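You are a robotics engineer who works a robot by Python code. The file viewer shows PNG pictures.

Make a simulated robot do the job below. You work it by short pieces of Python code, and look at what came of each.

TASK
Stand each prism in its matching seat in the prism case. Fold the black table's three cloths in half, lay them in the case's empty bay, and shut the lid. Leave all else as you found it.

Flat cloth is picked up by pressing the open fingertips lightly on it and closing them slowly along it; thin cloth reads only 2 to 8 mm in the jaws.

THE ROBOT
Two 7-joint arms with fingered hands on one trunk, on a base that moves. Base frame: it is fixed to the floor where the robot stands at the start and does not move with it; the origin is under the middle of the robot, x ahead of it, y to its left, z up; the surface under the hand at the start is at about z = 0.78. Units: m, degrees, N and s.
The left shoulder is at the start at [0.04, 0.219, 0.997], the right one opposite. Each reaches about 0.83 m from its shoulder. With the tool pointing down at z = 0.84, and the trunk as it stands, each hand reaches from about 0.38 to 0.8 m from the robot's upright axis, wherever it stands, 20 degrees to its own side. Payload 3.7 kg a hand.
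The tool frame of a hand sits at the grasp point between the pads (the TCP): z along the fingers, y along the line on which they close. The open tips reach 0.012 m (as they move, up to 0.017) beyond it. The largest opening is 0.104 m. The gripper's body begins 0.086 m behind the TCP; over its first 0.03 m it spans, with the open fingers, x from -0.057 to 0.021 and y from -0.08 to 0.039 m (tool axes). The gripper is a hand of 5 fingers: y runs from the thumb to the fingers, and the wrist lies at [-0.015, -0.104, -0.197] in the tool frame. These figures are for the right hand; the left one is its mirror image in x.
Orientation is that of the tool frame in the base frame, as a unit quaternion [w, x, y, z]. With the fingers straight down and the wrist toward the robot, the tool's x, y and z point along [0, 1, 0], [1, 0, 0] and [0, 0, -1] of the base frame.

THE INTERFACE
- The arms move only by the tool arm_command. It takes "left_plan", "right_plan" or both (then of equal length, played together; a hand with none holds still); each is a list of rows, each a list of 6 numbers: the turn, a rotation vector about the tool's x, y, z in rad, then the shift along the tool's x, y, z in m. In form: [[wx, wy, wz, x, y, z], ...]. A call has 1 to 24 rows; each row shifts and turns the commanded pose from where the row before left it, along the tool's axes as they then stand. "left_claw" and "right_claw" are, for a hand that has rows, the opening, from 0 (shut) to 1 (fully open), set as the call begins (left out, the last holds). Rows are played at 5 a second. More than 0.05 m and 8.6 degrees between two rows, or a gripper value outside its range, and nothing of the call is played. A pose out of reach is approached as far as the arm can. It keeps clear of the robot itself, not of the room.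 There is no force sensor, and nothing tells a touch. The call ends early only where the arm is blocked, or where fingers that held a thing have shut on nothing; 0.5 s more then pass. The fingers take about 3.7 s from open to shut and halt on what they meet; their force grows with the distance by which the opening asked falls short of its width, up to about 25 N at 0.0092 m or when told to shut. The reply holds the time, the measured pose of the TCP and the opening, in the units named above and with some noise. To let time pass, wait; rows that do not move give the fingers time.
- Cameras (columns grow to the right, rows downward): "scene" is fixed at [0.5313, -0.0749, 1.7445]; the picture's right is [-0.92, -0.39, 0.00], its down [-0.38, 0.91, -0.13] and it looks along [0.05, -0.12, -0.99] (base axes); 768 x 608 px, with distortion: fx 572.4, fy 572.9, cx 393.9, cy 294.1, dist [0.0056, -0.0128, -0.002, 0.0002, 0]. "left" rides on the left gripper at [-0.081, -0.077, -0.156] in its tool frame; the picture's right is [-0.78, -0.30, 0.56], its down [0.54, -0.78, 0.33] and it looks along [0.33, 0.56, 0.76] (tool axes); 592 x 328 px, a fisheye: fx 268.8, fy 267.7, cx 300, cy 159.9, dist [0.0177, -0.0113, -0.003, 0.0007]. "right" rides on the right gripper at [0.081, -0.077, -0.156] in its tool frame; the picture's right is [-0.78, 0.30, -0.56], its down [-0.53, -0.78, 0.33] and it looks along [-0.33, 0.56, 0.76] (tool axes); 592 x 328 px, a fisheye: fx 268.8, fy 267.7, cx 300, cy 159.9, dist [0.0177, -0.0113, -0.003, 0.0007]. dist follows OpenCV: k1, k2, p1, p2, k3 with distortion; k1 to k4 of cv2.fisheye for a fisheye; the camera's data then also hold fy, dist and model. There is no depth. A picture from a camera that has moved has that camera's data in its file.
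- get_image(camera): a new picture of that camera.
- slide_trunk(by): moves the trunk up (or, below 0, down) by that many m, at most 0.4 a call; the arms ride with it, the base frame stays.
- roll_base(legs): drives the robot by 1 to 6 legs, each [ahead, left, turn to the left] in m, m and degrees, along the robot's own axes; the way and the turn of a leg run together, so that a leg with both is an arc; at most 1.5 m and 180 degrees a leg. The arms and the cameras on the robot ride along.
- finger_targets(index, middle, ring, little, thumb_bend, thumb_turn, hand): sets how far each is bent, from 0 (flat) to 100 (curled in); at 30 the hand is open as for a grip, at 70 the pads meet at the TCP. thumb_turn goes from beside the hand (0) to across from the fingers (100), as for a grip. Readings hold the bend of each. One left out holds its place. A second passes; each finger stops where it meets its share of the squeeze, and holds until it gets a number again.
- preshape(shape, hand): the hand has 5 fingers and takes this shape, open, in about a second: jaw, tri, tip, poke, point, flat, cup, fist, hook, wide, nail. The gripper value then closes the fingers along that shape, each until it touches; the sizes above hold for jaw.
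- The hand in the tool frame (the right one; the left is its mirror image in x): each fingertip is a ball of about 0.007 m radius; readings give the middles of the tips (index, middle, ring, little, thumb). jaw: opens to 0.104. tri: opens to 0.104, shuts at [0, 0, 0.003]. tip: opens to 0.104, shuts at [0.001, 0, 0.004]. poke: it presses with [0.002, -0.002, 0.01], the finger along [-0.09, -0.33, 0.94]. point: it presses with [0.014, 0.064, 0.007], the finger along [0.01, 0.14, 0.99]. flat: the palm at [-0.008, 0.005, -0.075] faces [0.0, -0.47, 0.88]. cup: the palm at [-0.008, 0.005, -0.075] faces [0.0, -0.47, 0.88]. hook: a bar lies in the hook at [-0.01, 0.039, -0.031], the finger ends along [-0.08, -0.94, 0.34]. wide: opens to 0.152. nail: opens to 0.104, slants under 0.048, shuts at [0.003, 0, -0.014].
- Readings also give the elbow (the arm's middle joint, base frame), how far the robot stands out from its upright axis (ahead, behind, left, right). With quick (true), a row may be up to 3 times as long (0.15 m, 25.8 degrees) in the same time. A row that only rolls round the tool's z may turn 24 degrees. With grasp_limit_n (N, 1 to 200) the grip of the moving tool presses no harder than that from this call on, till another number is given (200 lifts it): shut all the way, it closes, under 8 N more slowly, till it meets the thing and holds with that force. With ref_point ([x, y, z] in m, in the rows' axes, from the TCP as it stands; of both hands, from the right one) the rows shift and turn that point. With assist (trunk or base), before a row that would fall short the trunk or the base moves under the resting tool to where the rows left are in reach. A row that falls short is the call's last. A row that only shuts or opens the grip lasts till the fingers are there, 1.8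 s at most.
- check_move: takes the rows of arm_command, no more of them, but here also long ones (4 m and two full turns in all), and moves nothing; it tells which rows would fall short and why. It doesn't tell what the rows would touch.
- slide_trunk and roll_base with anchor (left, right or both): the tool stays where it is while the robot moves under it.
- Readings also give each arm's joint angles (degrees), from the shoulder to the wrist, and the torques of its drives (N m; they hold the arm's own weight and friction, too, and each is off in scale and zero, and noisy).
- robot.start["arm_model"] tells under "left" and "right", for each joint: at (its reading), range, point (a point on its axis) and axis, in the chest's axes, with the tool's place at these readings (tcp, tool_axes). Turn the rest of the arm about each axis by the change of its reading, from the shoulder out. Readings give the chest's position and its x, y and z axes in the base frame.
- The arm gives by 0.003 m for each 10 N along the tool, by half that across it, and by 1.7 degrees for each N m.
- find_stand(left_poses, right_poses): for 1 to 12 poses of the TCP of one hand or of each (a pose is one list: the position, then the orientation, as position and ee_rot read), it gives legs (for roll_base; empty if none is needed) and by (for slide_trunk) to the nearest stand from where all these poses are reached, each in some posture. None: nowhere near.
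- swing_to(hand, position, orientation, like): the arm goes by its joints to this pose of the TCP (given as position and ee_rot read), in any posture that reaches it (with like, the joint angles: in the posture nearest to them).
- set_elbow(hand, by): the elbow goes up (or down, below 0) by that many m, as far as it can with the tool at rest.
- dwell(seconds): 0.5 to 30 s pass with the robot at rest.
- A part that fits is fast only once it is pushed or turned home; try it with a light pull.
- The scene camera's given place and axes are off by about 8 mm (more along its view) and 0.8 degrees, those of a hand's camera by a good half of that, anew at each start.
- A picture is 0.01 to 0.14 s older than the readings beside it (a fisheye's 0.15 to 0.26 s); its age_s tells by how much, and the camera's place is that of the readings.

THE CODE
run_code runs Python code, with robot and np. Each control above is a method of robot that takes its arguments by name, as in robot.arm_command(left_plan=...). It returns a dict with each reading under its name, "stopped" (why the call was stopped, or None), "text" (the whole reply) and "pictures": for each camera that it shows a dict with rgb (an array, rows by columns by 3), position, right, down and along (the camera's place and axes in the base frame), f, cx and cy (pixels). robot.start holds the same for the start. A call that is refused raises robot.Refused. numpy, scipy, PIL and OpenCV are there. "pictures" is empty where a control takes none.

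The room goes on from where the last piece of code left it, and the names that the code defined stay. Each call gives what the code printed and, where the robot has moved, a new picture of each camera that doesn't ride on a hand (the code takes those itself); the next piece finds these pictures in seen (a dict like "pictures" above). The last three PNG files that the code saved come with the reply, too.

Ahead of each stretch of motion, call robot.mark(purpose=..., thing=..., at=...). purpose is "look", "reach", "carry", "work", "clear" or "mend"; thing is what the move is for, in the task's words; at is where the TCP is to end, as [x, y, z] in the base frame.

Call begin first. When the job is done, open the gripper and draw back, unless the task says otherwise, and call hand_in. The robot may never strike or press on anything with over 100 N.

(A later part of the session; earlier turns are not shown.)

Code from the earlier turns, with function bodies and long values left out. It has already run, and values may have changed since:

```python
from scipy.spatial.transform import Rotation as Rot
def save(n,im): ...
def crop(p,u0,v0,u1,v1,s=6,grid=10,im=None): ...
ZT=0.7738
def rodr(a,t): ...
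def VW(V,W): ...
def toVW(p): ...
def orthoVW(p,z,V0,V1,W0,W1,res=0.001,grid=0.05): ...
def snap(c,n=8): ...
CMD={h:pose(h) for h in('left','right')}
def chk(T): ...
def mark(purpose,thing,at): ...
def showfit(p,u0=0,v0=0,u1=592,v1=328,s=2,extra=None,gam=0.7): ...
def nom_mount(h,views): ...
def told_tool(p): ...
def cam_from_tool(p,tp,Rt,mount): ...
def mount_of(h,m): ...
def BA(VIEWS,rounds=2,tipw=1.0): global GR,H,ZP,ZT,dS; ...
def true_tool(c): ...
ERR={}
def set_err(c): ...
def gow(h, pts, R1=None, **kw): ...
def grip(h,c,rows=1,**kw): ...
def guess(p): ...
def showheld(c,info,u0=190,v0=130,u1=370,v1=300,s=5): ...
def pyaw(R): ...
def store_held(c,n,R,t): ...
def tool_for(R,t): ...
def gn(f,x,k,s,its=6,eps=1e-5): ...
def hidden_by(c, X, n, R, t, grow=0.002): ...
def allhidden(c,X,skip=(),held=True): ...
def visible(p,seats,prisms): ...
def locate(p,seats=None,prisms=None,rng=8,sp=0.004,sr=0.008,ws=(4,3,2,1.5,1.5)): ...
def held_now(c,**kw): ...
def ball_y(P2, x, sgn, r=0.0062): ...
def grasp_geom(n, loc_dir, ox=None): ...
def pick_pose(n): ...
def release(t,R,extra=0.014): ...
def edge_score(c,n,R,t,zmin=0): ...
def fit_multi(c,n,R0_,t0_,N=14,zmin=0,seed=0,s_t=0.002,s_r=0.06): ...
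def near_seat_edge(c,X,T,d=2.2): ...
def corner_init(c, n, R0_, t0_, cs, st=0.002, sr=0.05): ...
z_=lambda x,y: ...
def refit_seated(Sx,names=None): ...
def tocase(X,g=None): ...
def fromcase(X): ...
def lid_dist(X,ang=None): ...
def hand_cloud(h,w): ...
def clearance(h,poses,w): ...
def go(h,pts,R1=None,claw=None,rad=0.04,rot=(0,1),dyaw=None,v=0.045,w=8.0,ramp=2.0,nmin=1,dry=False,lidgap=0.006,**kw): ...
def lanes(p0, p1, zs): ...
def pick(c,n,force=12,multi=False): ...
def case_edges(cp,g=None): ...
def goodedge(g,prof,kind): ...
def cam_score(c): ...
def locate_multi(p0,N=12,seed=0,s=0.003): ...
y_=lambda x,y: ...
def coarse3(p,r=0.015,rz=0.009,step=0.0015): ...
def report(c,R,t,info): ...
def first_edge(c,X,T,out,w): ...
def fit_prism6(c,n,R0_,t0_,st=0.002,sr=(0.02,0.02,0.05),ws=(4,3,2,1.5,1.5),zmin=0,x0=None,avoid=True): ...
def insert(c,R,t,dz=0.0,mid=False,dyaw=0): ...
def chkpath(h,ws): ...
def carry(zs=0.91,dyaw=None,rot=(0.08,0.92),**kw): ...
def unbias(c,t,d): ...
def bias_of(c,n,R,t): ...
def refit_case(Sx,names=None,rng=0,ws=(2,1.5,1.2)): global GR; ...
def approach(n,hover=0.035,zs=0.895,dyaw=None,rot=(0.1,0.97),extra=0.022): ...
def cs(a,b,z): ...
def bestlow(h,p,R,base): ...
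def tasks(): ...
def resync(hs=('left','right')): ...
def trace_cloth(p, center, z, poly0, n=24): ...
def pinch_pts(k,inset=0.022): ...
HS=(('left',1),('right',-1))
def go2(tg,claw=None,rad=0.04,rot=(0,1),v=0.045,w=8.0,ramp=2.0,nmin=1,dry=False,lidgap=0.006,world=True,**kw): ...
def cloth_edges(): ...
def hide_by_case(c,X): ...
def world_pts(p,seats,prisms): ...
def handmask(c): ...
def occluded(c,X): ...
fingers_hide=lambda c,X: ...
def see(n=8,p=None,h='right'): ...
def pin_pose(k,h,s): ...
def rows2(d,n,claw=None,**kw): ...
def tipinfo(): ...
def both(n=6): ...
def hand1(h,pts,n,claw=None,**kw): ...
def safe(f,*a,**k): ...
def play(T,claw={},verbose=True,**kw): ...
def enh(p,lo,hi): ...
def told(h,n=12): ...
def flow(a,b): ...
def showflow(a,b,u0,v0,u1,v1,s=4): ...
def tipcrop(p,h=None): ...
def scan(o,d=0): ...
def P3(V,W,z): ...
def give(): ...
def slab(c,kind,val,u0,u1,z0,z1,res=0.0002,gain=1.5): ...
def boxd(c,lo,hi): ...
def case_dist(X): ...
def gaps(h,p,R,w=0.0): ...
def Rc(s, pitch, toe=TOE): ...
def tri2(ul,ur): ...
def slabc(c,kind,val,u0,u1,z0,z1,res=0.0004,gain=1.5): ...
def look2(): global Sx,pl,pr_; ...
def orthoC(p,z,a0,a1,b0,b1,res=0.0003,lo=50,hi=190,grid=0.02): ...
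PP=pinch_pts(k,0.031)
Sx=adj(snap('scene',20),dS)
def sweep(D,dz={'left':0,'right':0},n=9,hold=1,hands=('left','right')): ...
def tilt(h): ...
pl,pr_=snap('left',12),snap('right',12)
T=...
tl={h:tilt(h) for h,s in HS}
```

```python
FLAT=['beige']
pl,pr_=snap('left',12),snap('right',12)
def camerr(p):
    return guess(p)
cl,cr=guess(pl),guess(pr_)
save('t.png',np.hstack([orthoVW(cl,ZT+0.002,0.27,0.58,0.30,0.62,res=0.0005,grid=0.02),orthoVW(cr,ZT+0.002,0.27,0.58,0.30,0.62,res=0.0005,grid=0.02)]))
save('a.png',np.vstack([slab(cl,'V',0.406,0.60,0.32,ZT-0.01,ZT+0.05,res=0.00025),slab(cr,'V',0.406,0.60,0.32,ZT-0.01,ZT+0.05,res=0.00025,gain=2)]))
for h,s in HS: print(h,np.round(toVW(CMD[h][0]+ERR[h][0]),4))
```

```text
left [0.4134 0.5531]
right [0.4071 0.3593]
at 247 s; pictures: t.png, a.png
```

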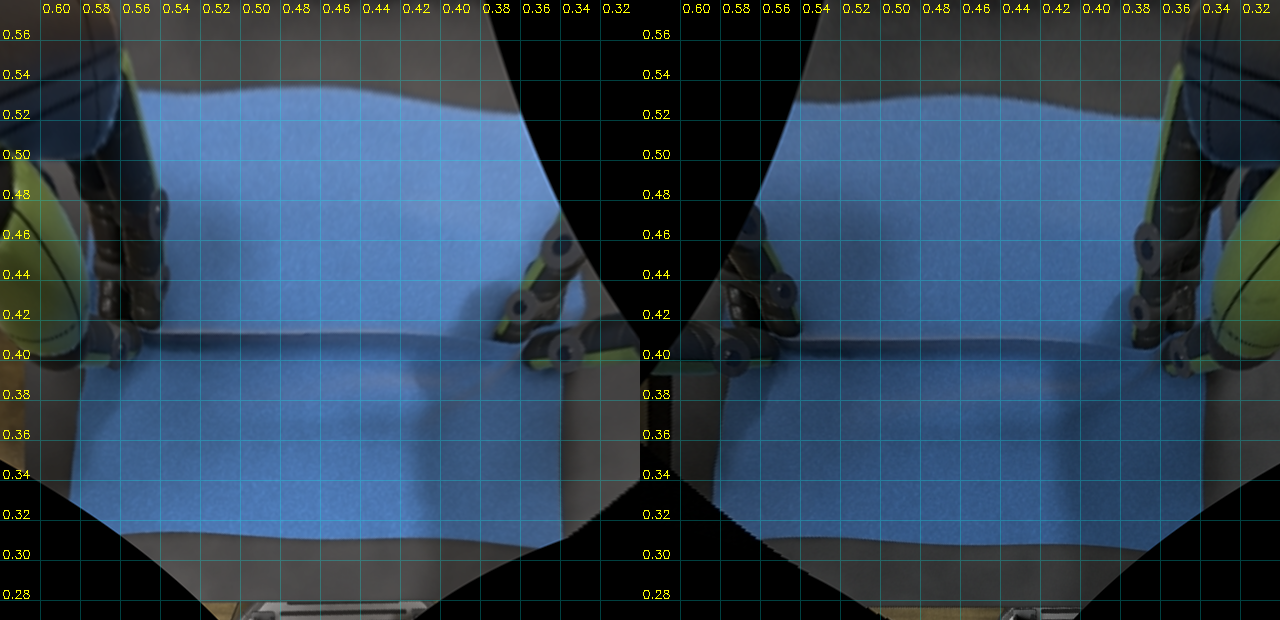

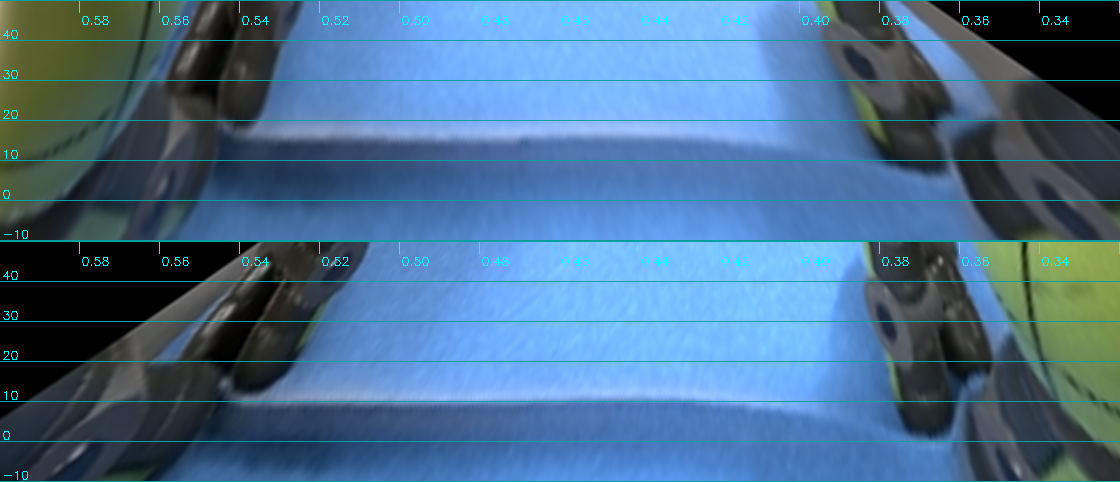

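```python
U=np.r_[VW(1,0)-VW(0,0),0]
mark('work','blue cloth',CMD['right'][0]+ERR['right'][0])
W2={'left':0.064,'right':0.054}; DZ={'left':-0.0008,'right':0.0005}
T={}
for h,s in HS:
    p,R=CMD[h]; R2=R@rodr([1,0,0],np.radians(0.2)); d=W2[h]/2-0.0045; n=int(round(W2[h]/0.0056))
    zs=[0.005,0.0075]+[0.0075]*8+[0.005,0.002,DZ[h]]
    T[h]=[(p+U*d*min(1,(i+1)/n)+[0,0,z],R2) for i,z in enumerate(zs)]
safe(play,T,{h:W2[h]/0.104 for h,s in HS},grasp_limit_n=14); give(); print({h:tilt(h) for h,s in HS})
look2()
save('s.png',orthoVW(Sx,ZT,0.27,0.62,0.27,0.65,res=0.0005,grid=0.02))
```

```text
left rows 13 at [0.6216 0.3426 0.7943] off mm [ 2.1 -0.6  1.7] deg [-0.2  0.1 -0.2] open 0.063 t 250.2
right rows 13 at [0.5338 0.1703 0.7958] off mm [0.9 1.2 1.7] deg [-0.1 -0.1 -0.1] open 0.054 t 250.2
left give [-0.3  0.   2.8] cmd z 0.7926 open 0.063 [[-8.7, 39.3, 3.5], [8.8, 38.5, 3.5], [-0.7, -40.4, 2.7]]
right give [0.9 0.9 2.2] cmd z 0.7941 open 0.054 [[9.1, 34.1, 3.7], [-7.9, 33.7, 4.0], [0.7, -35.5, 2.4]]
{'left': array([ 0.08, -0.24,  0.21]), 'right': array([-0.08, -0.22,  0.14])}
at 250 s; pictures: scene, b.png, s.png
```

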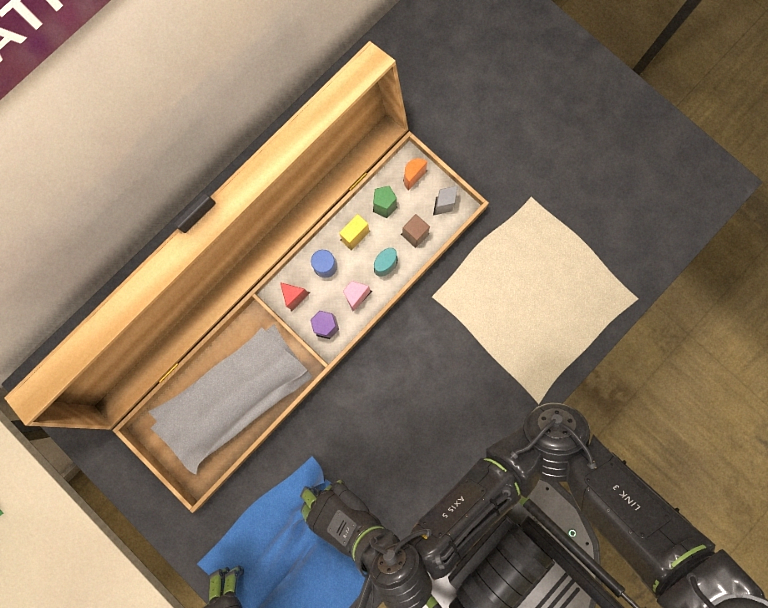

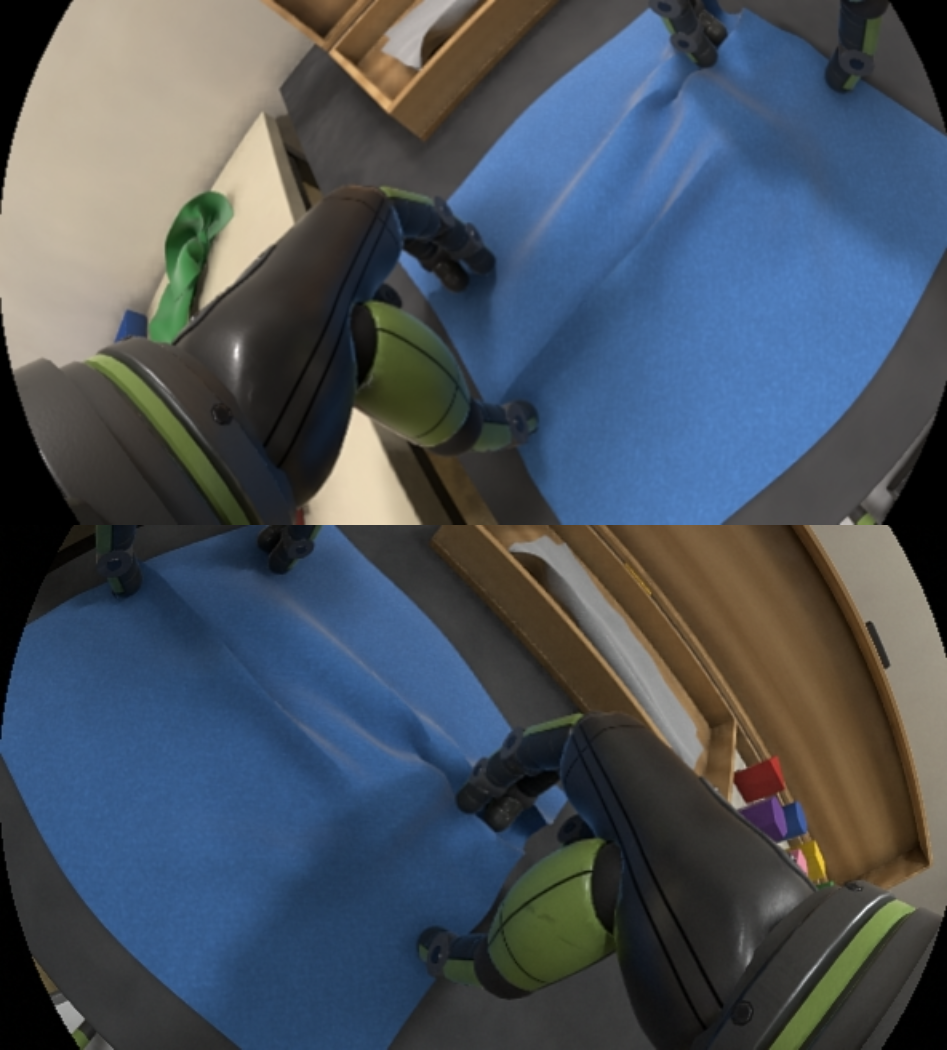

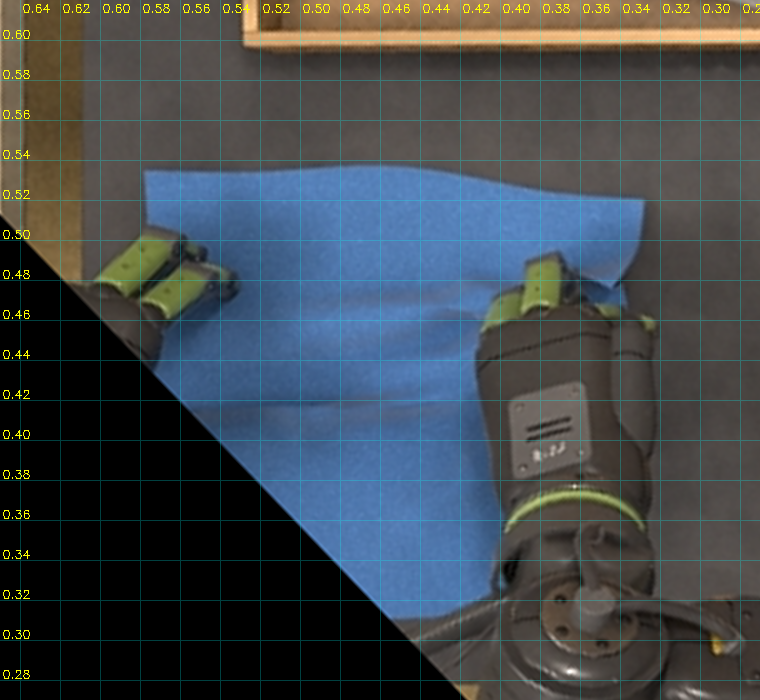

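```python
pl,pr_=snap('left',20),snap('right',20)
def bl(p,lo,hi): 
    g=p['f32']; return np.clip(255*np.clip((g-lo)/(hi-lo),0,1)**0.8,0,255).astype(np.uint8)
save('a.png',crop(pl,360,0,560,120,7,im=bl(pl,20,190)))
save('b.png',crop(pr_,220,100,380,300,6,im=bl(pr_,10,130)))
cl,cr=guess(pl),guess(pr_)
save('t.png',np.hstack([orthoVW(cl,ZT+0.002,0.27,0.58,0.30,0.62,res=0.0005,grid=0.02),orthoVW(cr,ZT+0.002,0.27,0.58,0.30,0.62,res=0.0005,grid=0.02)]))
```

```text
at 250 s; pictures: a.png, b.png, t.png
```

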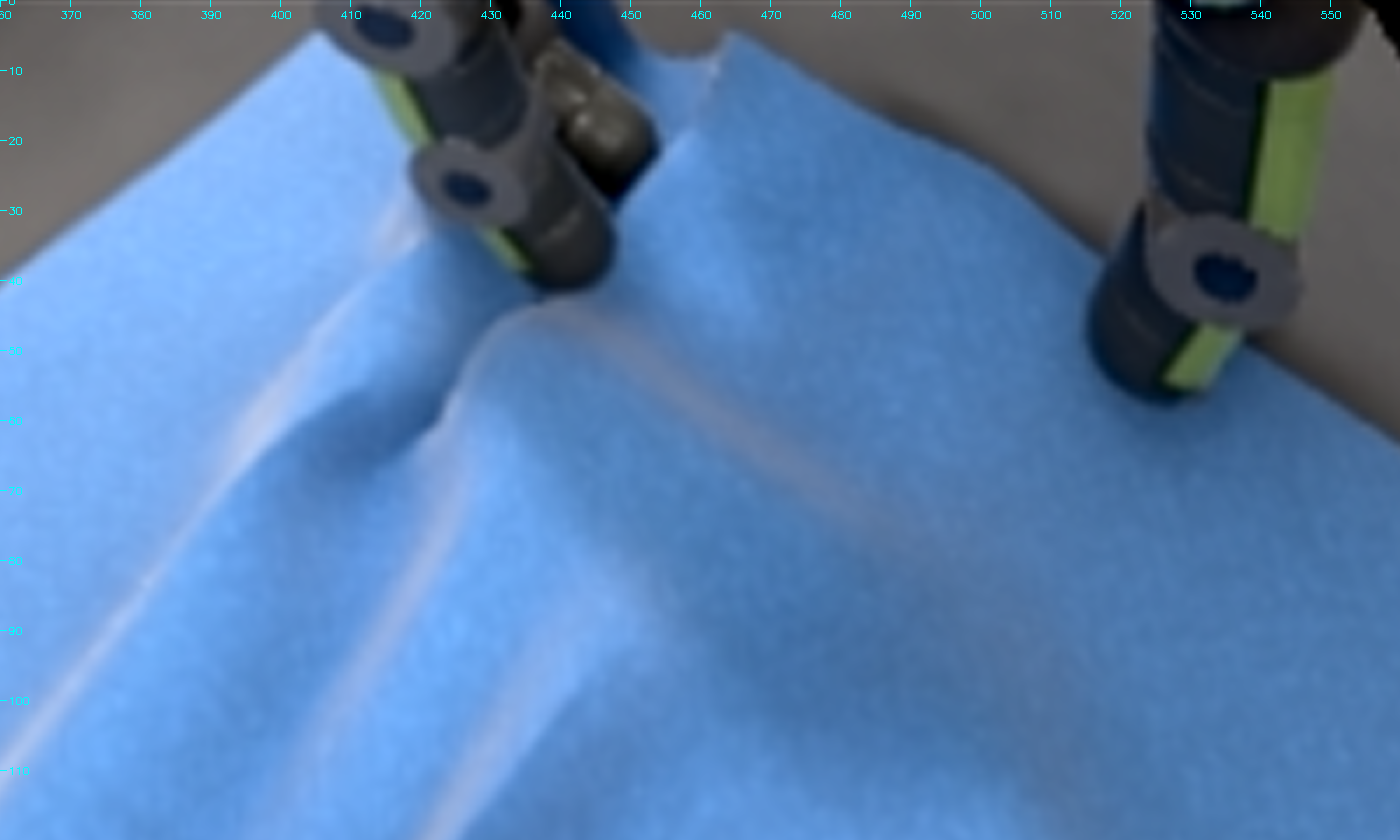

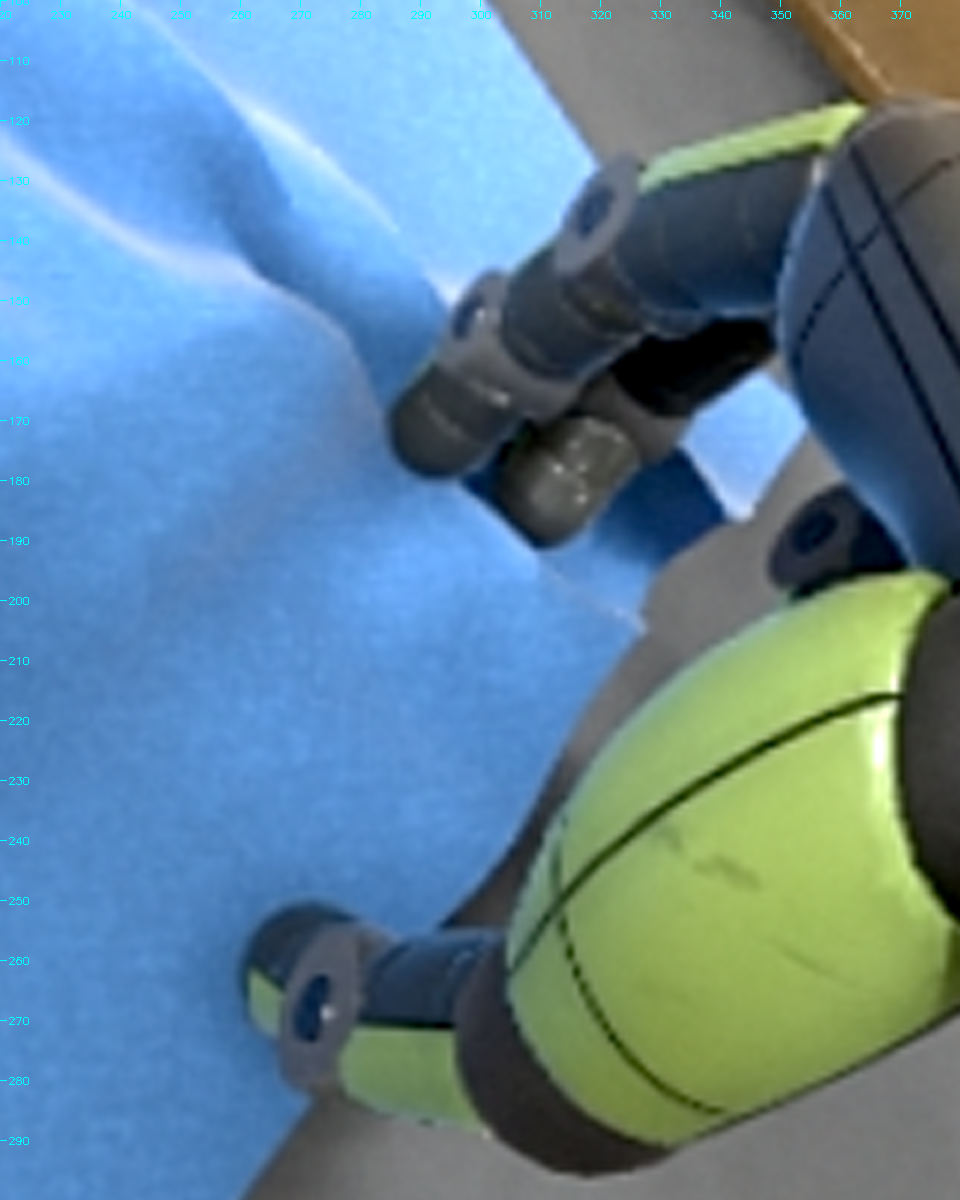

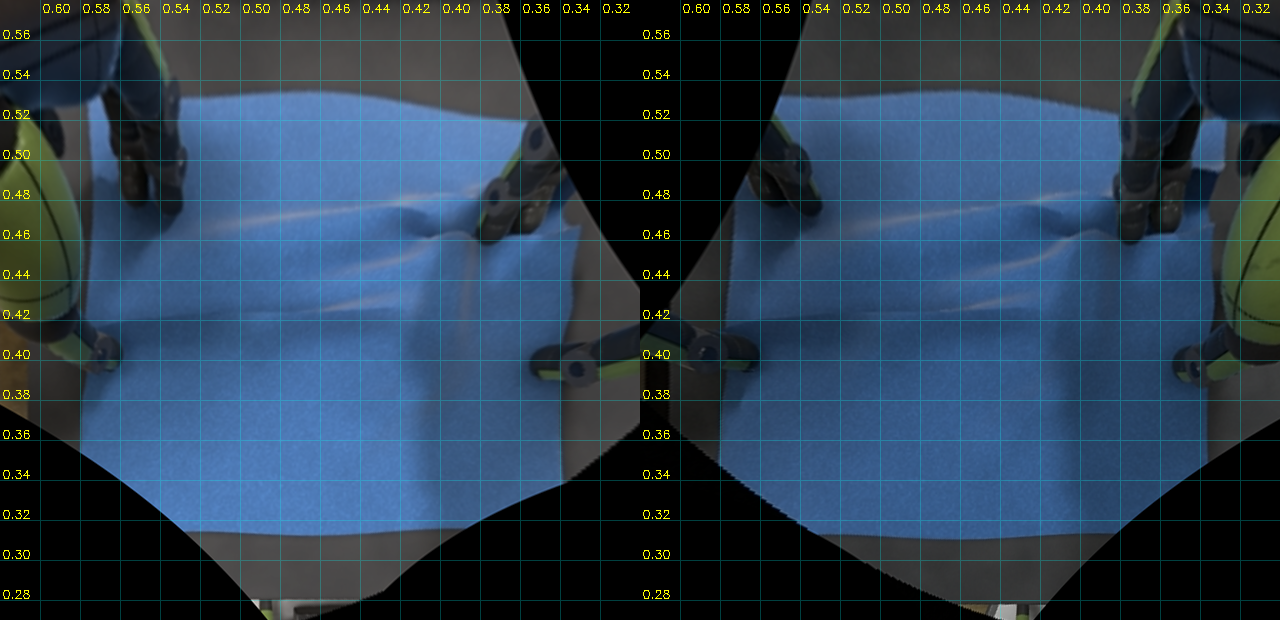

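```python
mark('work','blue cloth',CMD['right'][0]+ERR['right'][0]-U*0.003)
T=sweep(0.031,n=11,hold=2,hands=('left',)); T.update(sweep(0.003,n=11,hold=2,hands=('right',)))
safe(play,T,{'left':0,'right':0},grasp_limit_n=14); give()
look2()
save('s.png',orthoVW(Sx,ZT,0.27,0.62,0.27,0.65,res=0.0005,grid=0.02))
cl,cr=guess(pl),guess(pr_)
save('t.png',np.hstack([orthoVW(cl,ZT+0.002,0.27,0.58,0.30,0.62,res=0.0005,grid=0.02),orthoVW(cr,ZT+0.002,0.27,0.58,0.30,0.62,res=0.0005,grid=0.02)]))
```

```text
left rows 13 at [0.5942 0.3547 0.7947] off mm [ 3.4 -0.2  2.1] deg [-0.2 -0.3  0.2] open 0.0271 t 253.4
right rows 13 at [0.5306 0.1726 0.7957] off mm [0.5 2.3 1.6] deg [-0.2 -0.2 -0.1] open 0.0029 t 253.4
left give [1.  0.4 3. ] cmd z 0.7926 open 0.0271 [[-9.2, 26.5, 4.2], [8.8, 29.6, 4.7], [2.2, -12.8, 3.2]]
right give [0.5 0.8 2.1] cmd z 0.7941 open 0.0029 [[7.8, 4.1, 2.7], [-11.4, 0.3, 3.4], [1.5, -12.2, 2.5]]
at 254 s; pictures: scene, b.png, s.png, t.png
```

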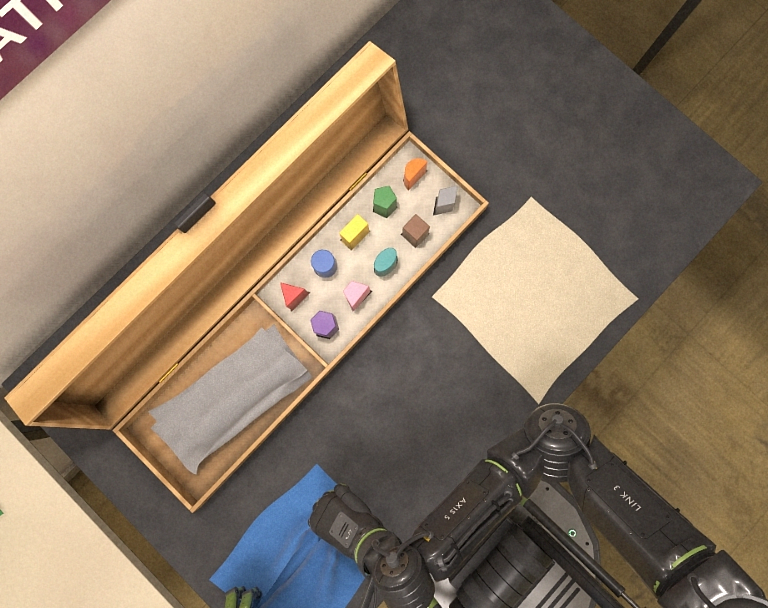

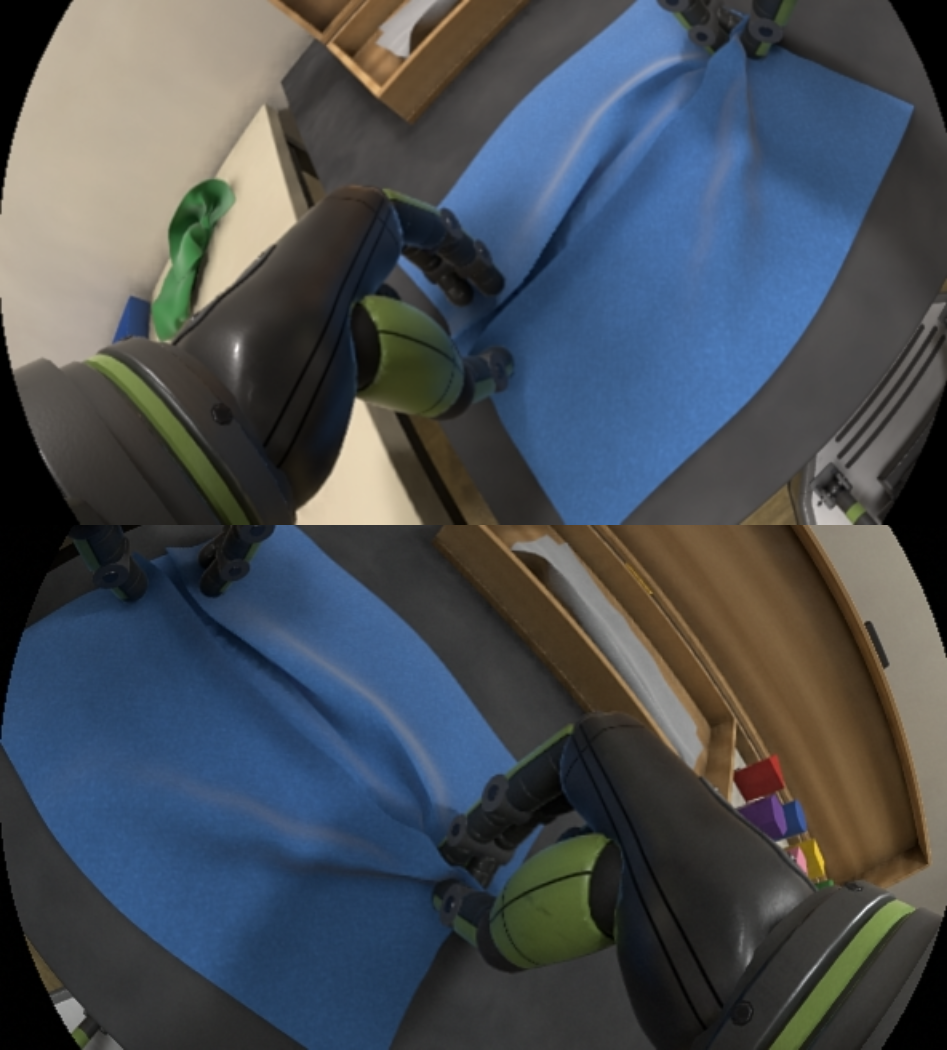

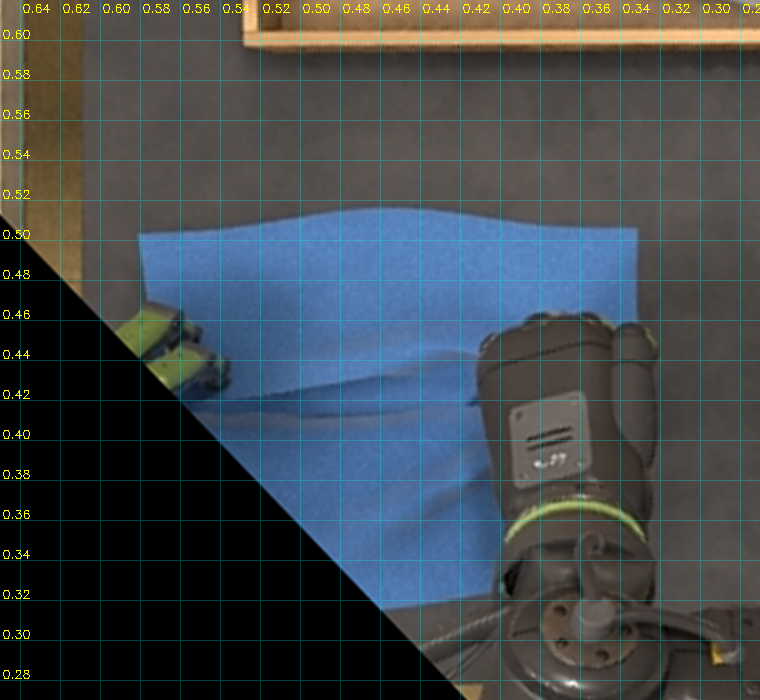

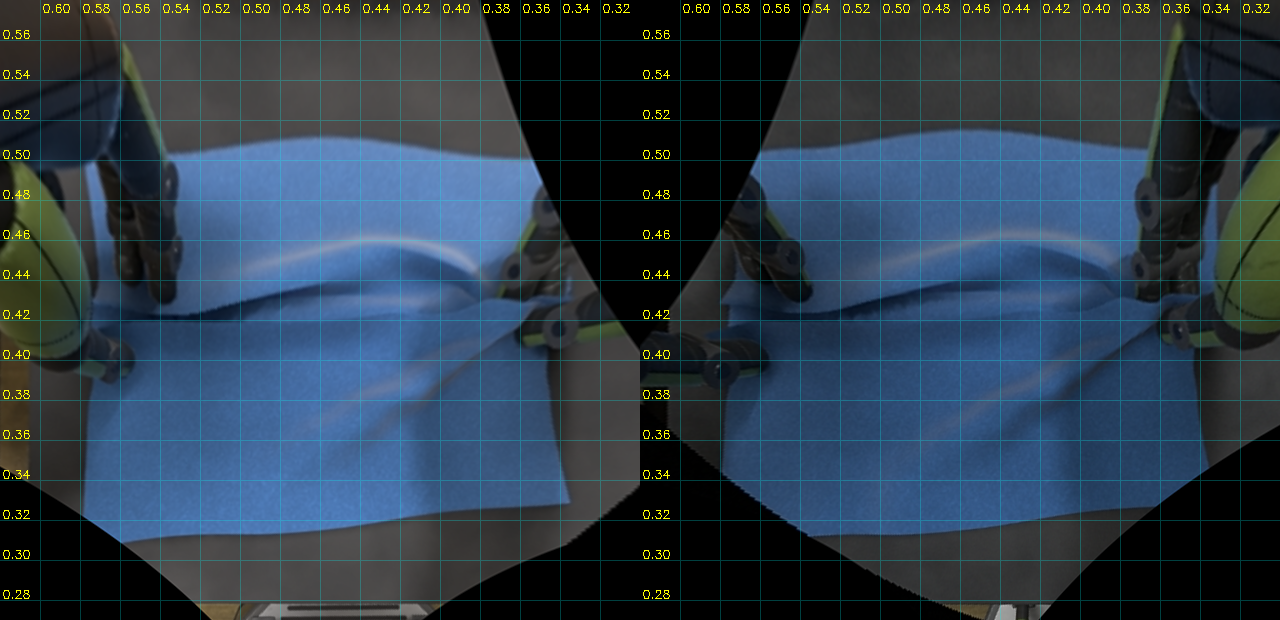

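```python
h='left'; p,R=CMD[h]
mark('work','blue cloth',p+ERR[h][0])
T={h:[(p+[0,0,0.0014],R)]*6}
safe(play,T,{h:0},grasp_limit_n=18); give()
look2()
save('a.png',np.vstack([crop(pr_,60,0,220,75,7,im=bl(pr_,10,140)),crop(pl,250,150,410,250,7,im=bl(pl,20,190))]))
save('s.png',orthoVW(Sx,ZT,0.27,0.62,0.27,0.65,res=0.0005,grid=0.02))
```

```text
left rows 6 at [0.5956 0.3533 0.796 ] off mm [ 4.8 -1.6  2. ] deg [-0.5 -0.5  0.2] open 0.0 t 256.0
left give [ 2.2 -1.3  2.8] cmd z 0.794 open 0.0 [[-9.6, 12.2, 5.1], [8.8, 10.9, 5.8], [0.1, 1.0, 3.8]]
right give [0.6 0.7 2.5] cmd z 0.7941 open 0.0 [[9.2, 0.8, 4.4], [-7.2, -1.6, 4.5], [2.5, -14.3, 3.2]]
at 257 s; pictures: scene, b.png, a.png, s.png
```

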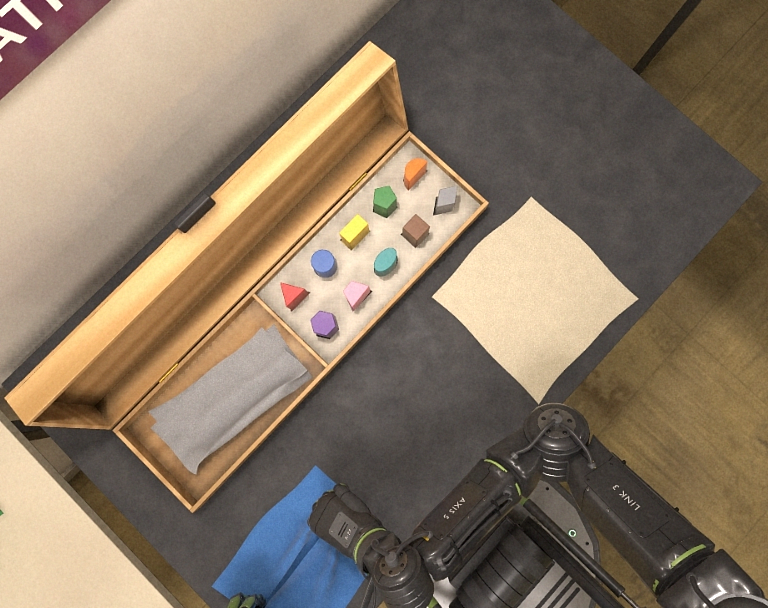

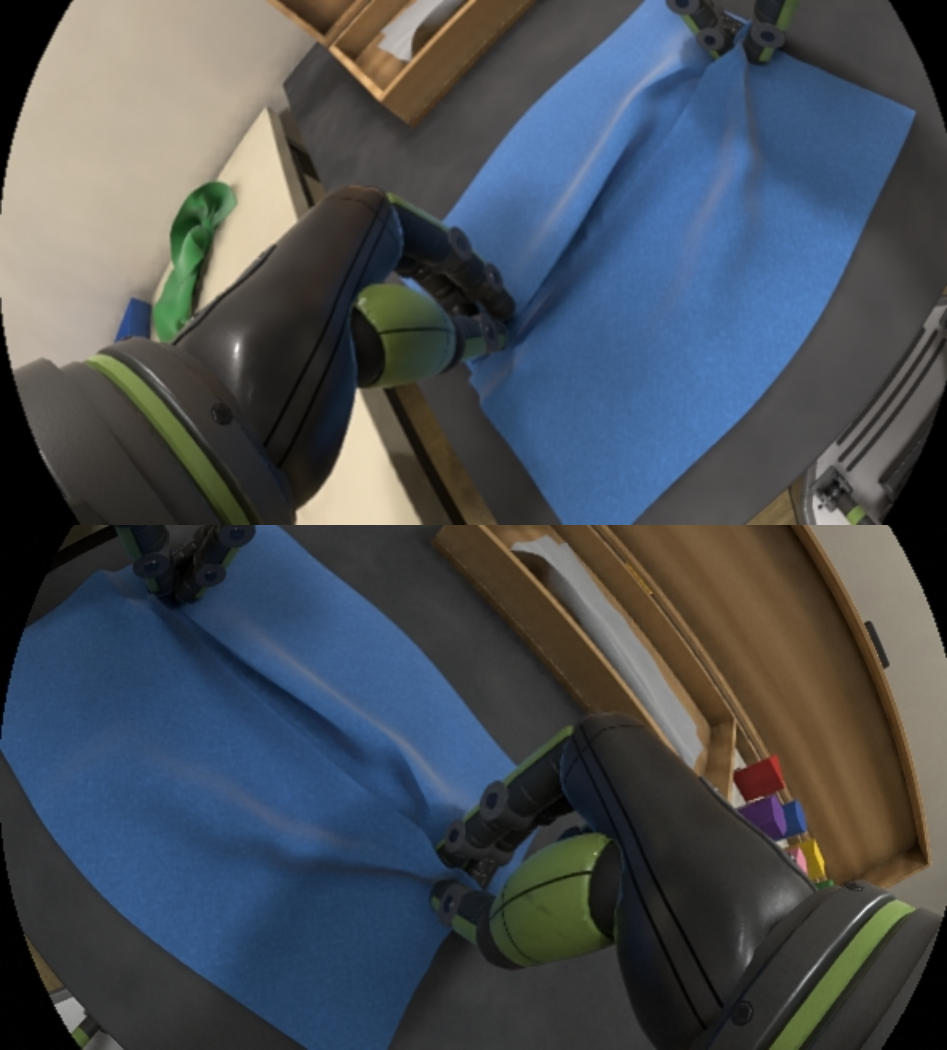

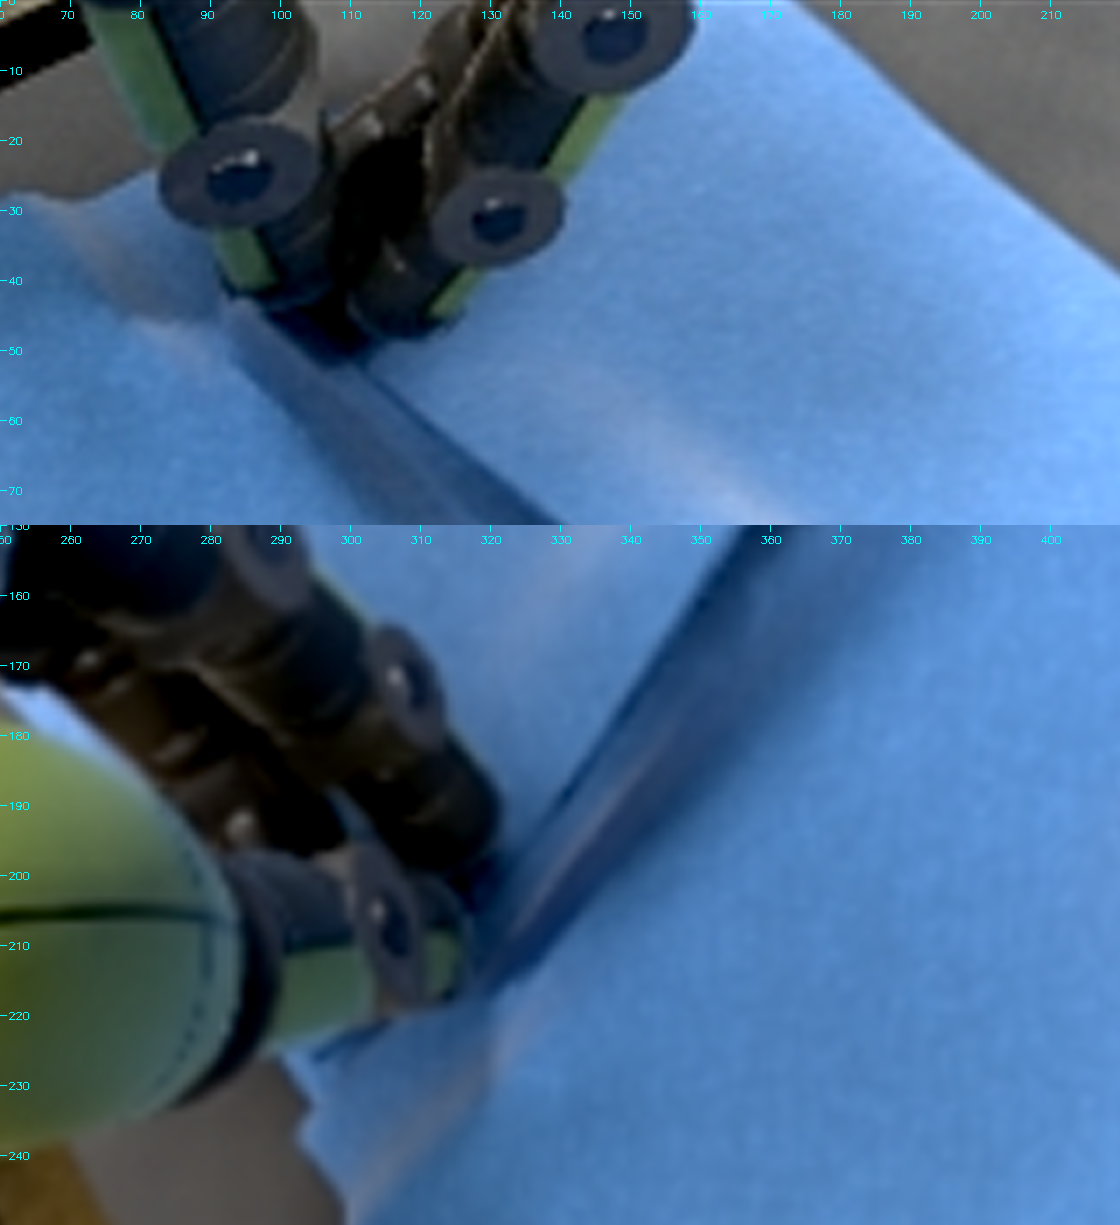

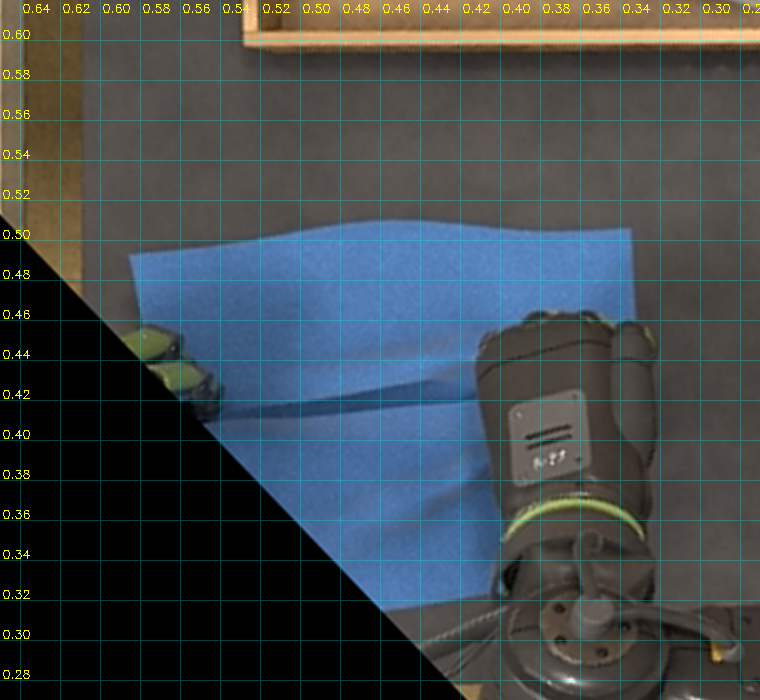

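```python
mark('mend','blue cloth',CMD['right'][0]+ERR['right'][0]+[0,0,0.08])
pL,RL=CMD['left']; pR,RR=CMD['right']
zl=[0.002,0.005,0.010,0.018,0.028,0.038,0.046,0.050,0.052]; zr=[0.003,0.009,0.018,0.03,0.044,0.058,0.070,0.078,0.082]
T={'left':[(pL+[0,0,z],RL) for z in zl],'right':[(pR+[0,0,z],RR) for z in zr]}
print(chk(T))
safe(play,T,{'left':0.40},grasp_limit_n=14); give()
look2()
save('a.png',np.vstack([crop(pr_,40,0,240,140,5.5,im=bl(pr_,10,140)),crop(pl,250,150,450,300,5.5,im=bl(pl,20,190))]))
save('s.png',orthoVW(Sx,ZT,0.27,0.62,0.27,0.65,res=0.0005,grid=0.02))
```

```text
every row is in reach
left rows 9 at [0.5931 0.3551 0.8439] off mm [ 2.3  0.2 -2.1] deg [-0.2 -0.   0.2] open 0.0428 t 258.9
right rows 9 at [0.5306 0.1719 0.8756] off mm [ 0.5  1.6 -0.5] deg [-0.5  0.1  0. ] open 0.0 t 258.9
left give [-0.1  0.6 -1. ] cmd z 0.846 open 0.0428 [[-7.6, 28.3, 4.9], [7.8, 27.4, 4.3], [-0.1, -29.0, 2.8]]
right give [ 0.7  0.8 -0.2] cmd z 0.8761 open 0.0 [[9.2, 0.8, 4.4], [-6.9, -0.5, 4.0], [2.3, -12.8, 2.6]]
at 259 s; pictures: scene, b.png, a.png, s.png
```

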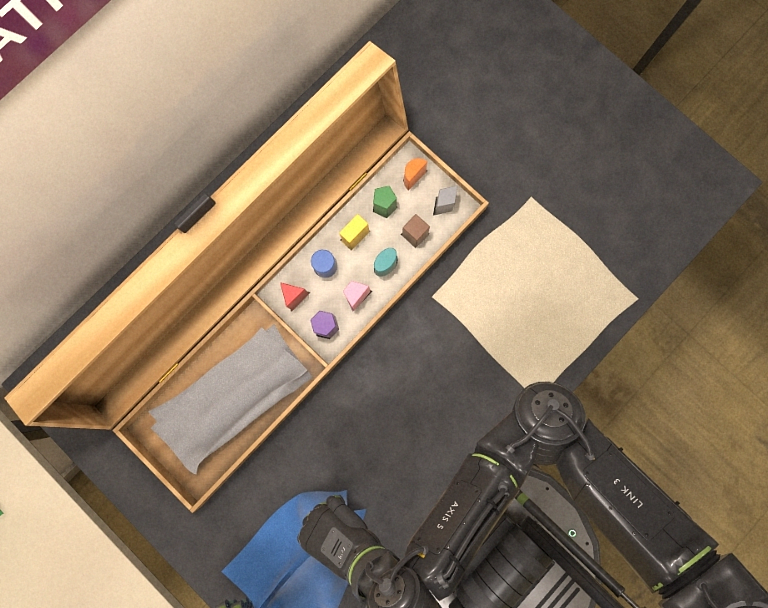

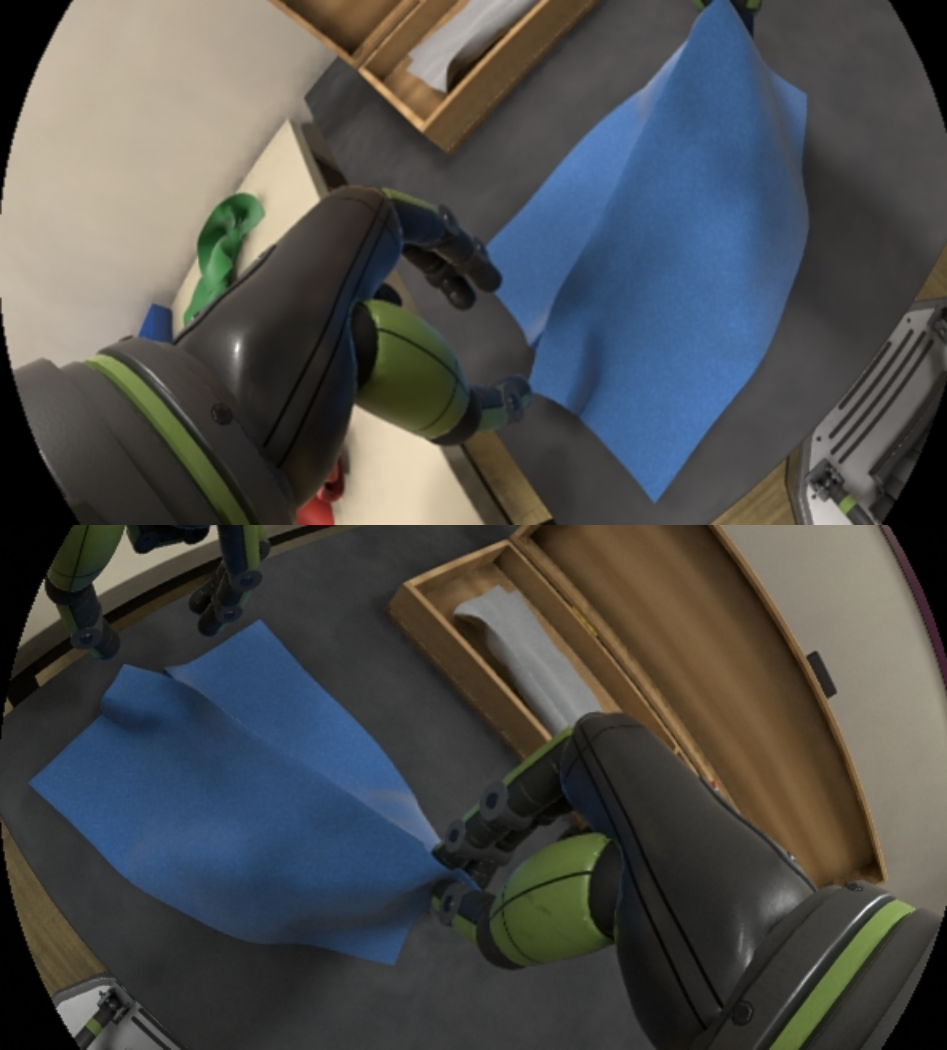

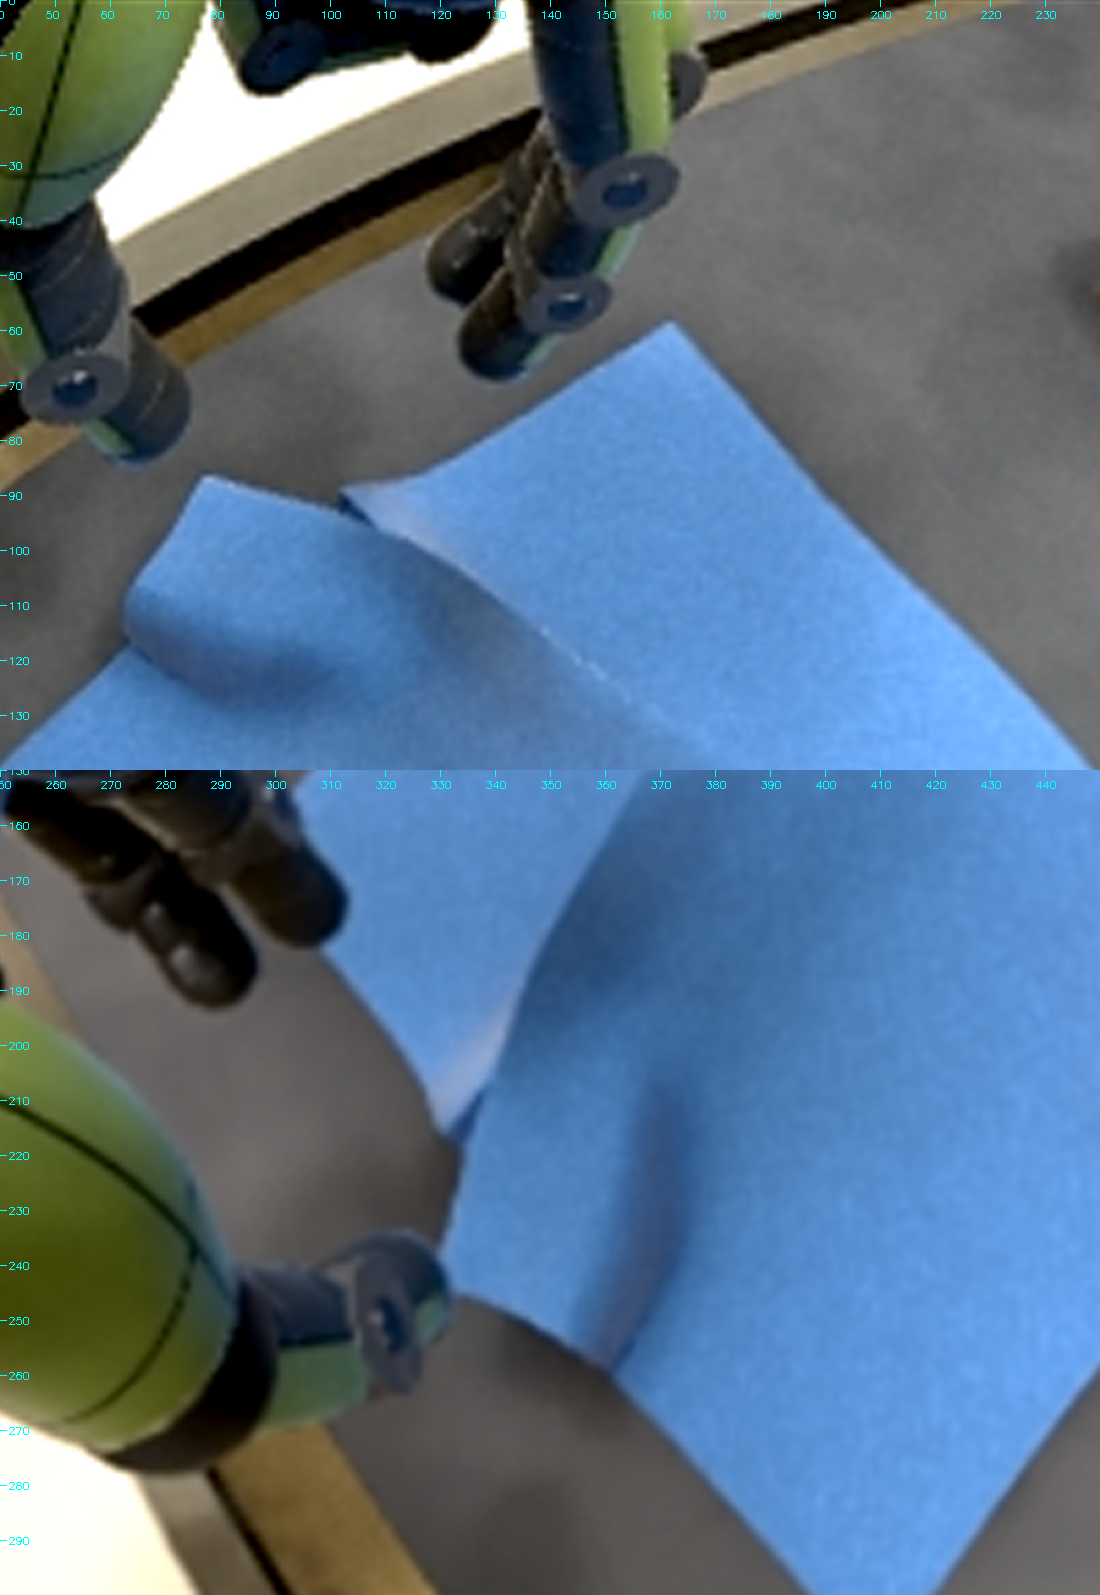

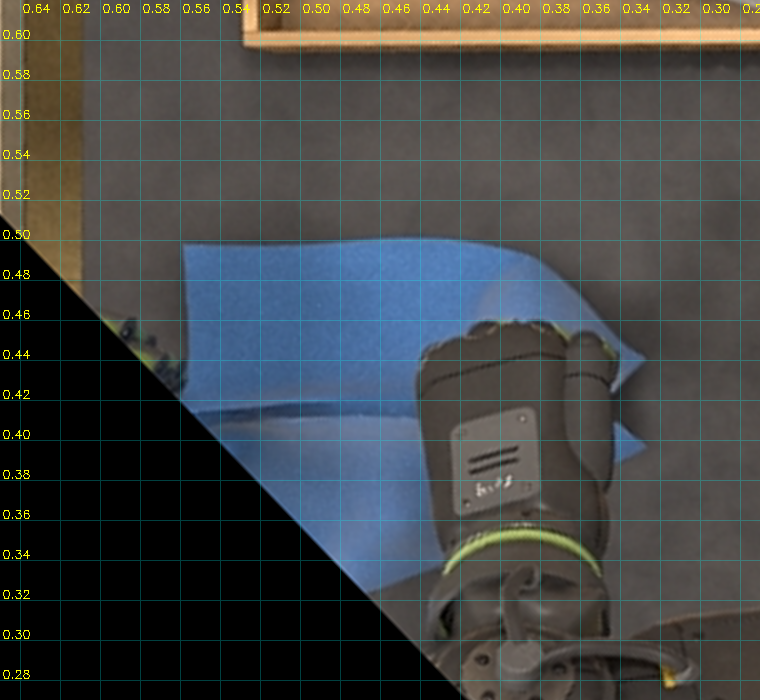

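```python
pl,pr_=snap('left',16),snap('right',16)
cl=see(p=pl,h='left'); cr=see(p=pr_,h='right')
for h,c in (('left',cl),('right',cr)):
    t=true_tool(c); print(h,np.round(toVW(t[0]),4),t[0][2],ERR[h][0])
def triVW(ul,ur):
    c,e=tri2(ul,ur); X=fromcase(c); return np.round(np.r_[toVW(X)[:2],X[2]-ZT],4),e
for n_,a,b in(('far corner',(304.5,152),(162,58.5)),('pleat',(330,217.5),(102,88.5)),('peak',(330,244),(77,86.5)),('foot',(361,259),(63,118)),('near corner',(409,313),(19,161))): print(n_,triVW(a,b))
save('a.png',np.vstack([slab(cr,'W',0.556,0.28,0.52,ZT-0.01,ZT+0.05,res=0.00022,gain=2),slab(cl,'W',0.556,0.28,0.52,ZT-0.01,ZT+0.05,res=0.00022,gain=1.4)]))
save('t.png',np.hstack([orthoVW(cl,ZT+0.015,0.27,0.54,0.34,0.60,res=0.0004,grid=0.02),orthoVW(cr,ZT+0.015,0.27,0.54,0.34,0.60,res=0.0004,grid=0.02)]))
```

```text
left scores [0.93 0.93 0.92 0.92 0.9 ] (109, 109, 109, 0.17)
err mm [  9.1  -2.2 -16.1] deg [-0.44  0.85  0.07]
right scores [0.94 0.94 0.94 0.94 0.94] (146, 146, 146, 0.11)
err mm [ 11.2  -0.2 -13.7] deg [-0.6   0.93 -0.78]
left [0.4209 0.5542] 0.8298542981019834 [ 0.0091 -0.0022 -0.0161]
right [0.4361 0.363 ] 0.8624309820978853 [ 0.0112 -0.0002 -0.0137]
far corner (array([0.4708, 0.5299, 0.0457]), np.float64(5.6))
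pleat (array([0.4213, 0.5543, 0.0151]), np.float64(0.5))
peak (array([0.3993, 0.565 , 0.0256]), np.float64(0.1))
foot (array([0.3759, 0.5563, 0.0091]), np.float64(2.4))
near corner (array([0.317 , 0.5549, 0.0025]), np.float64(1.1))
at 259 s; pictures: a.png, t.png
```

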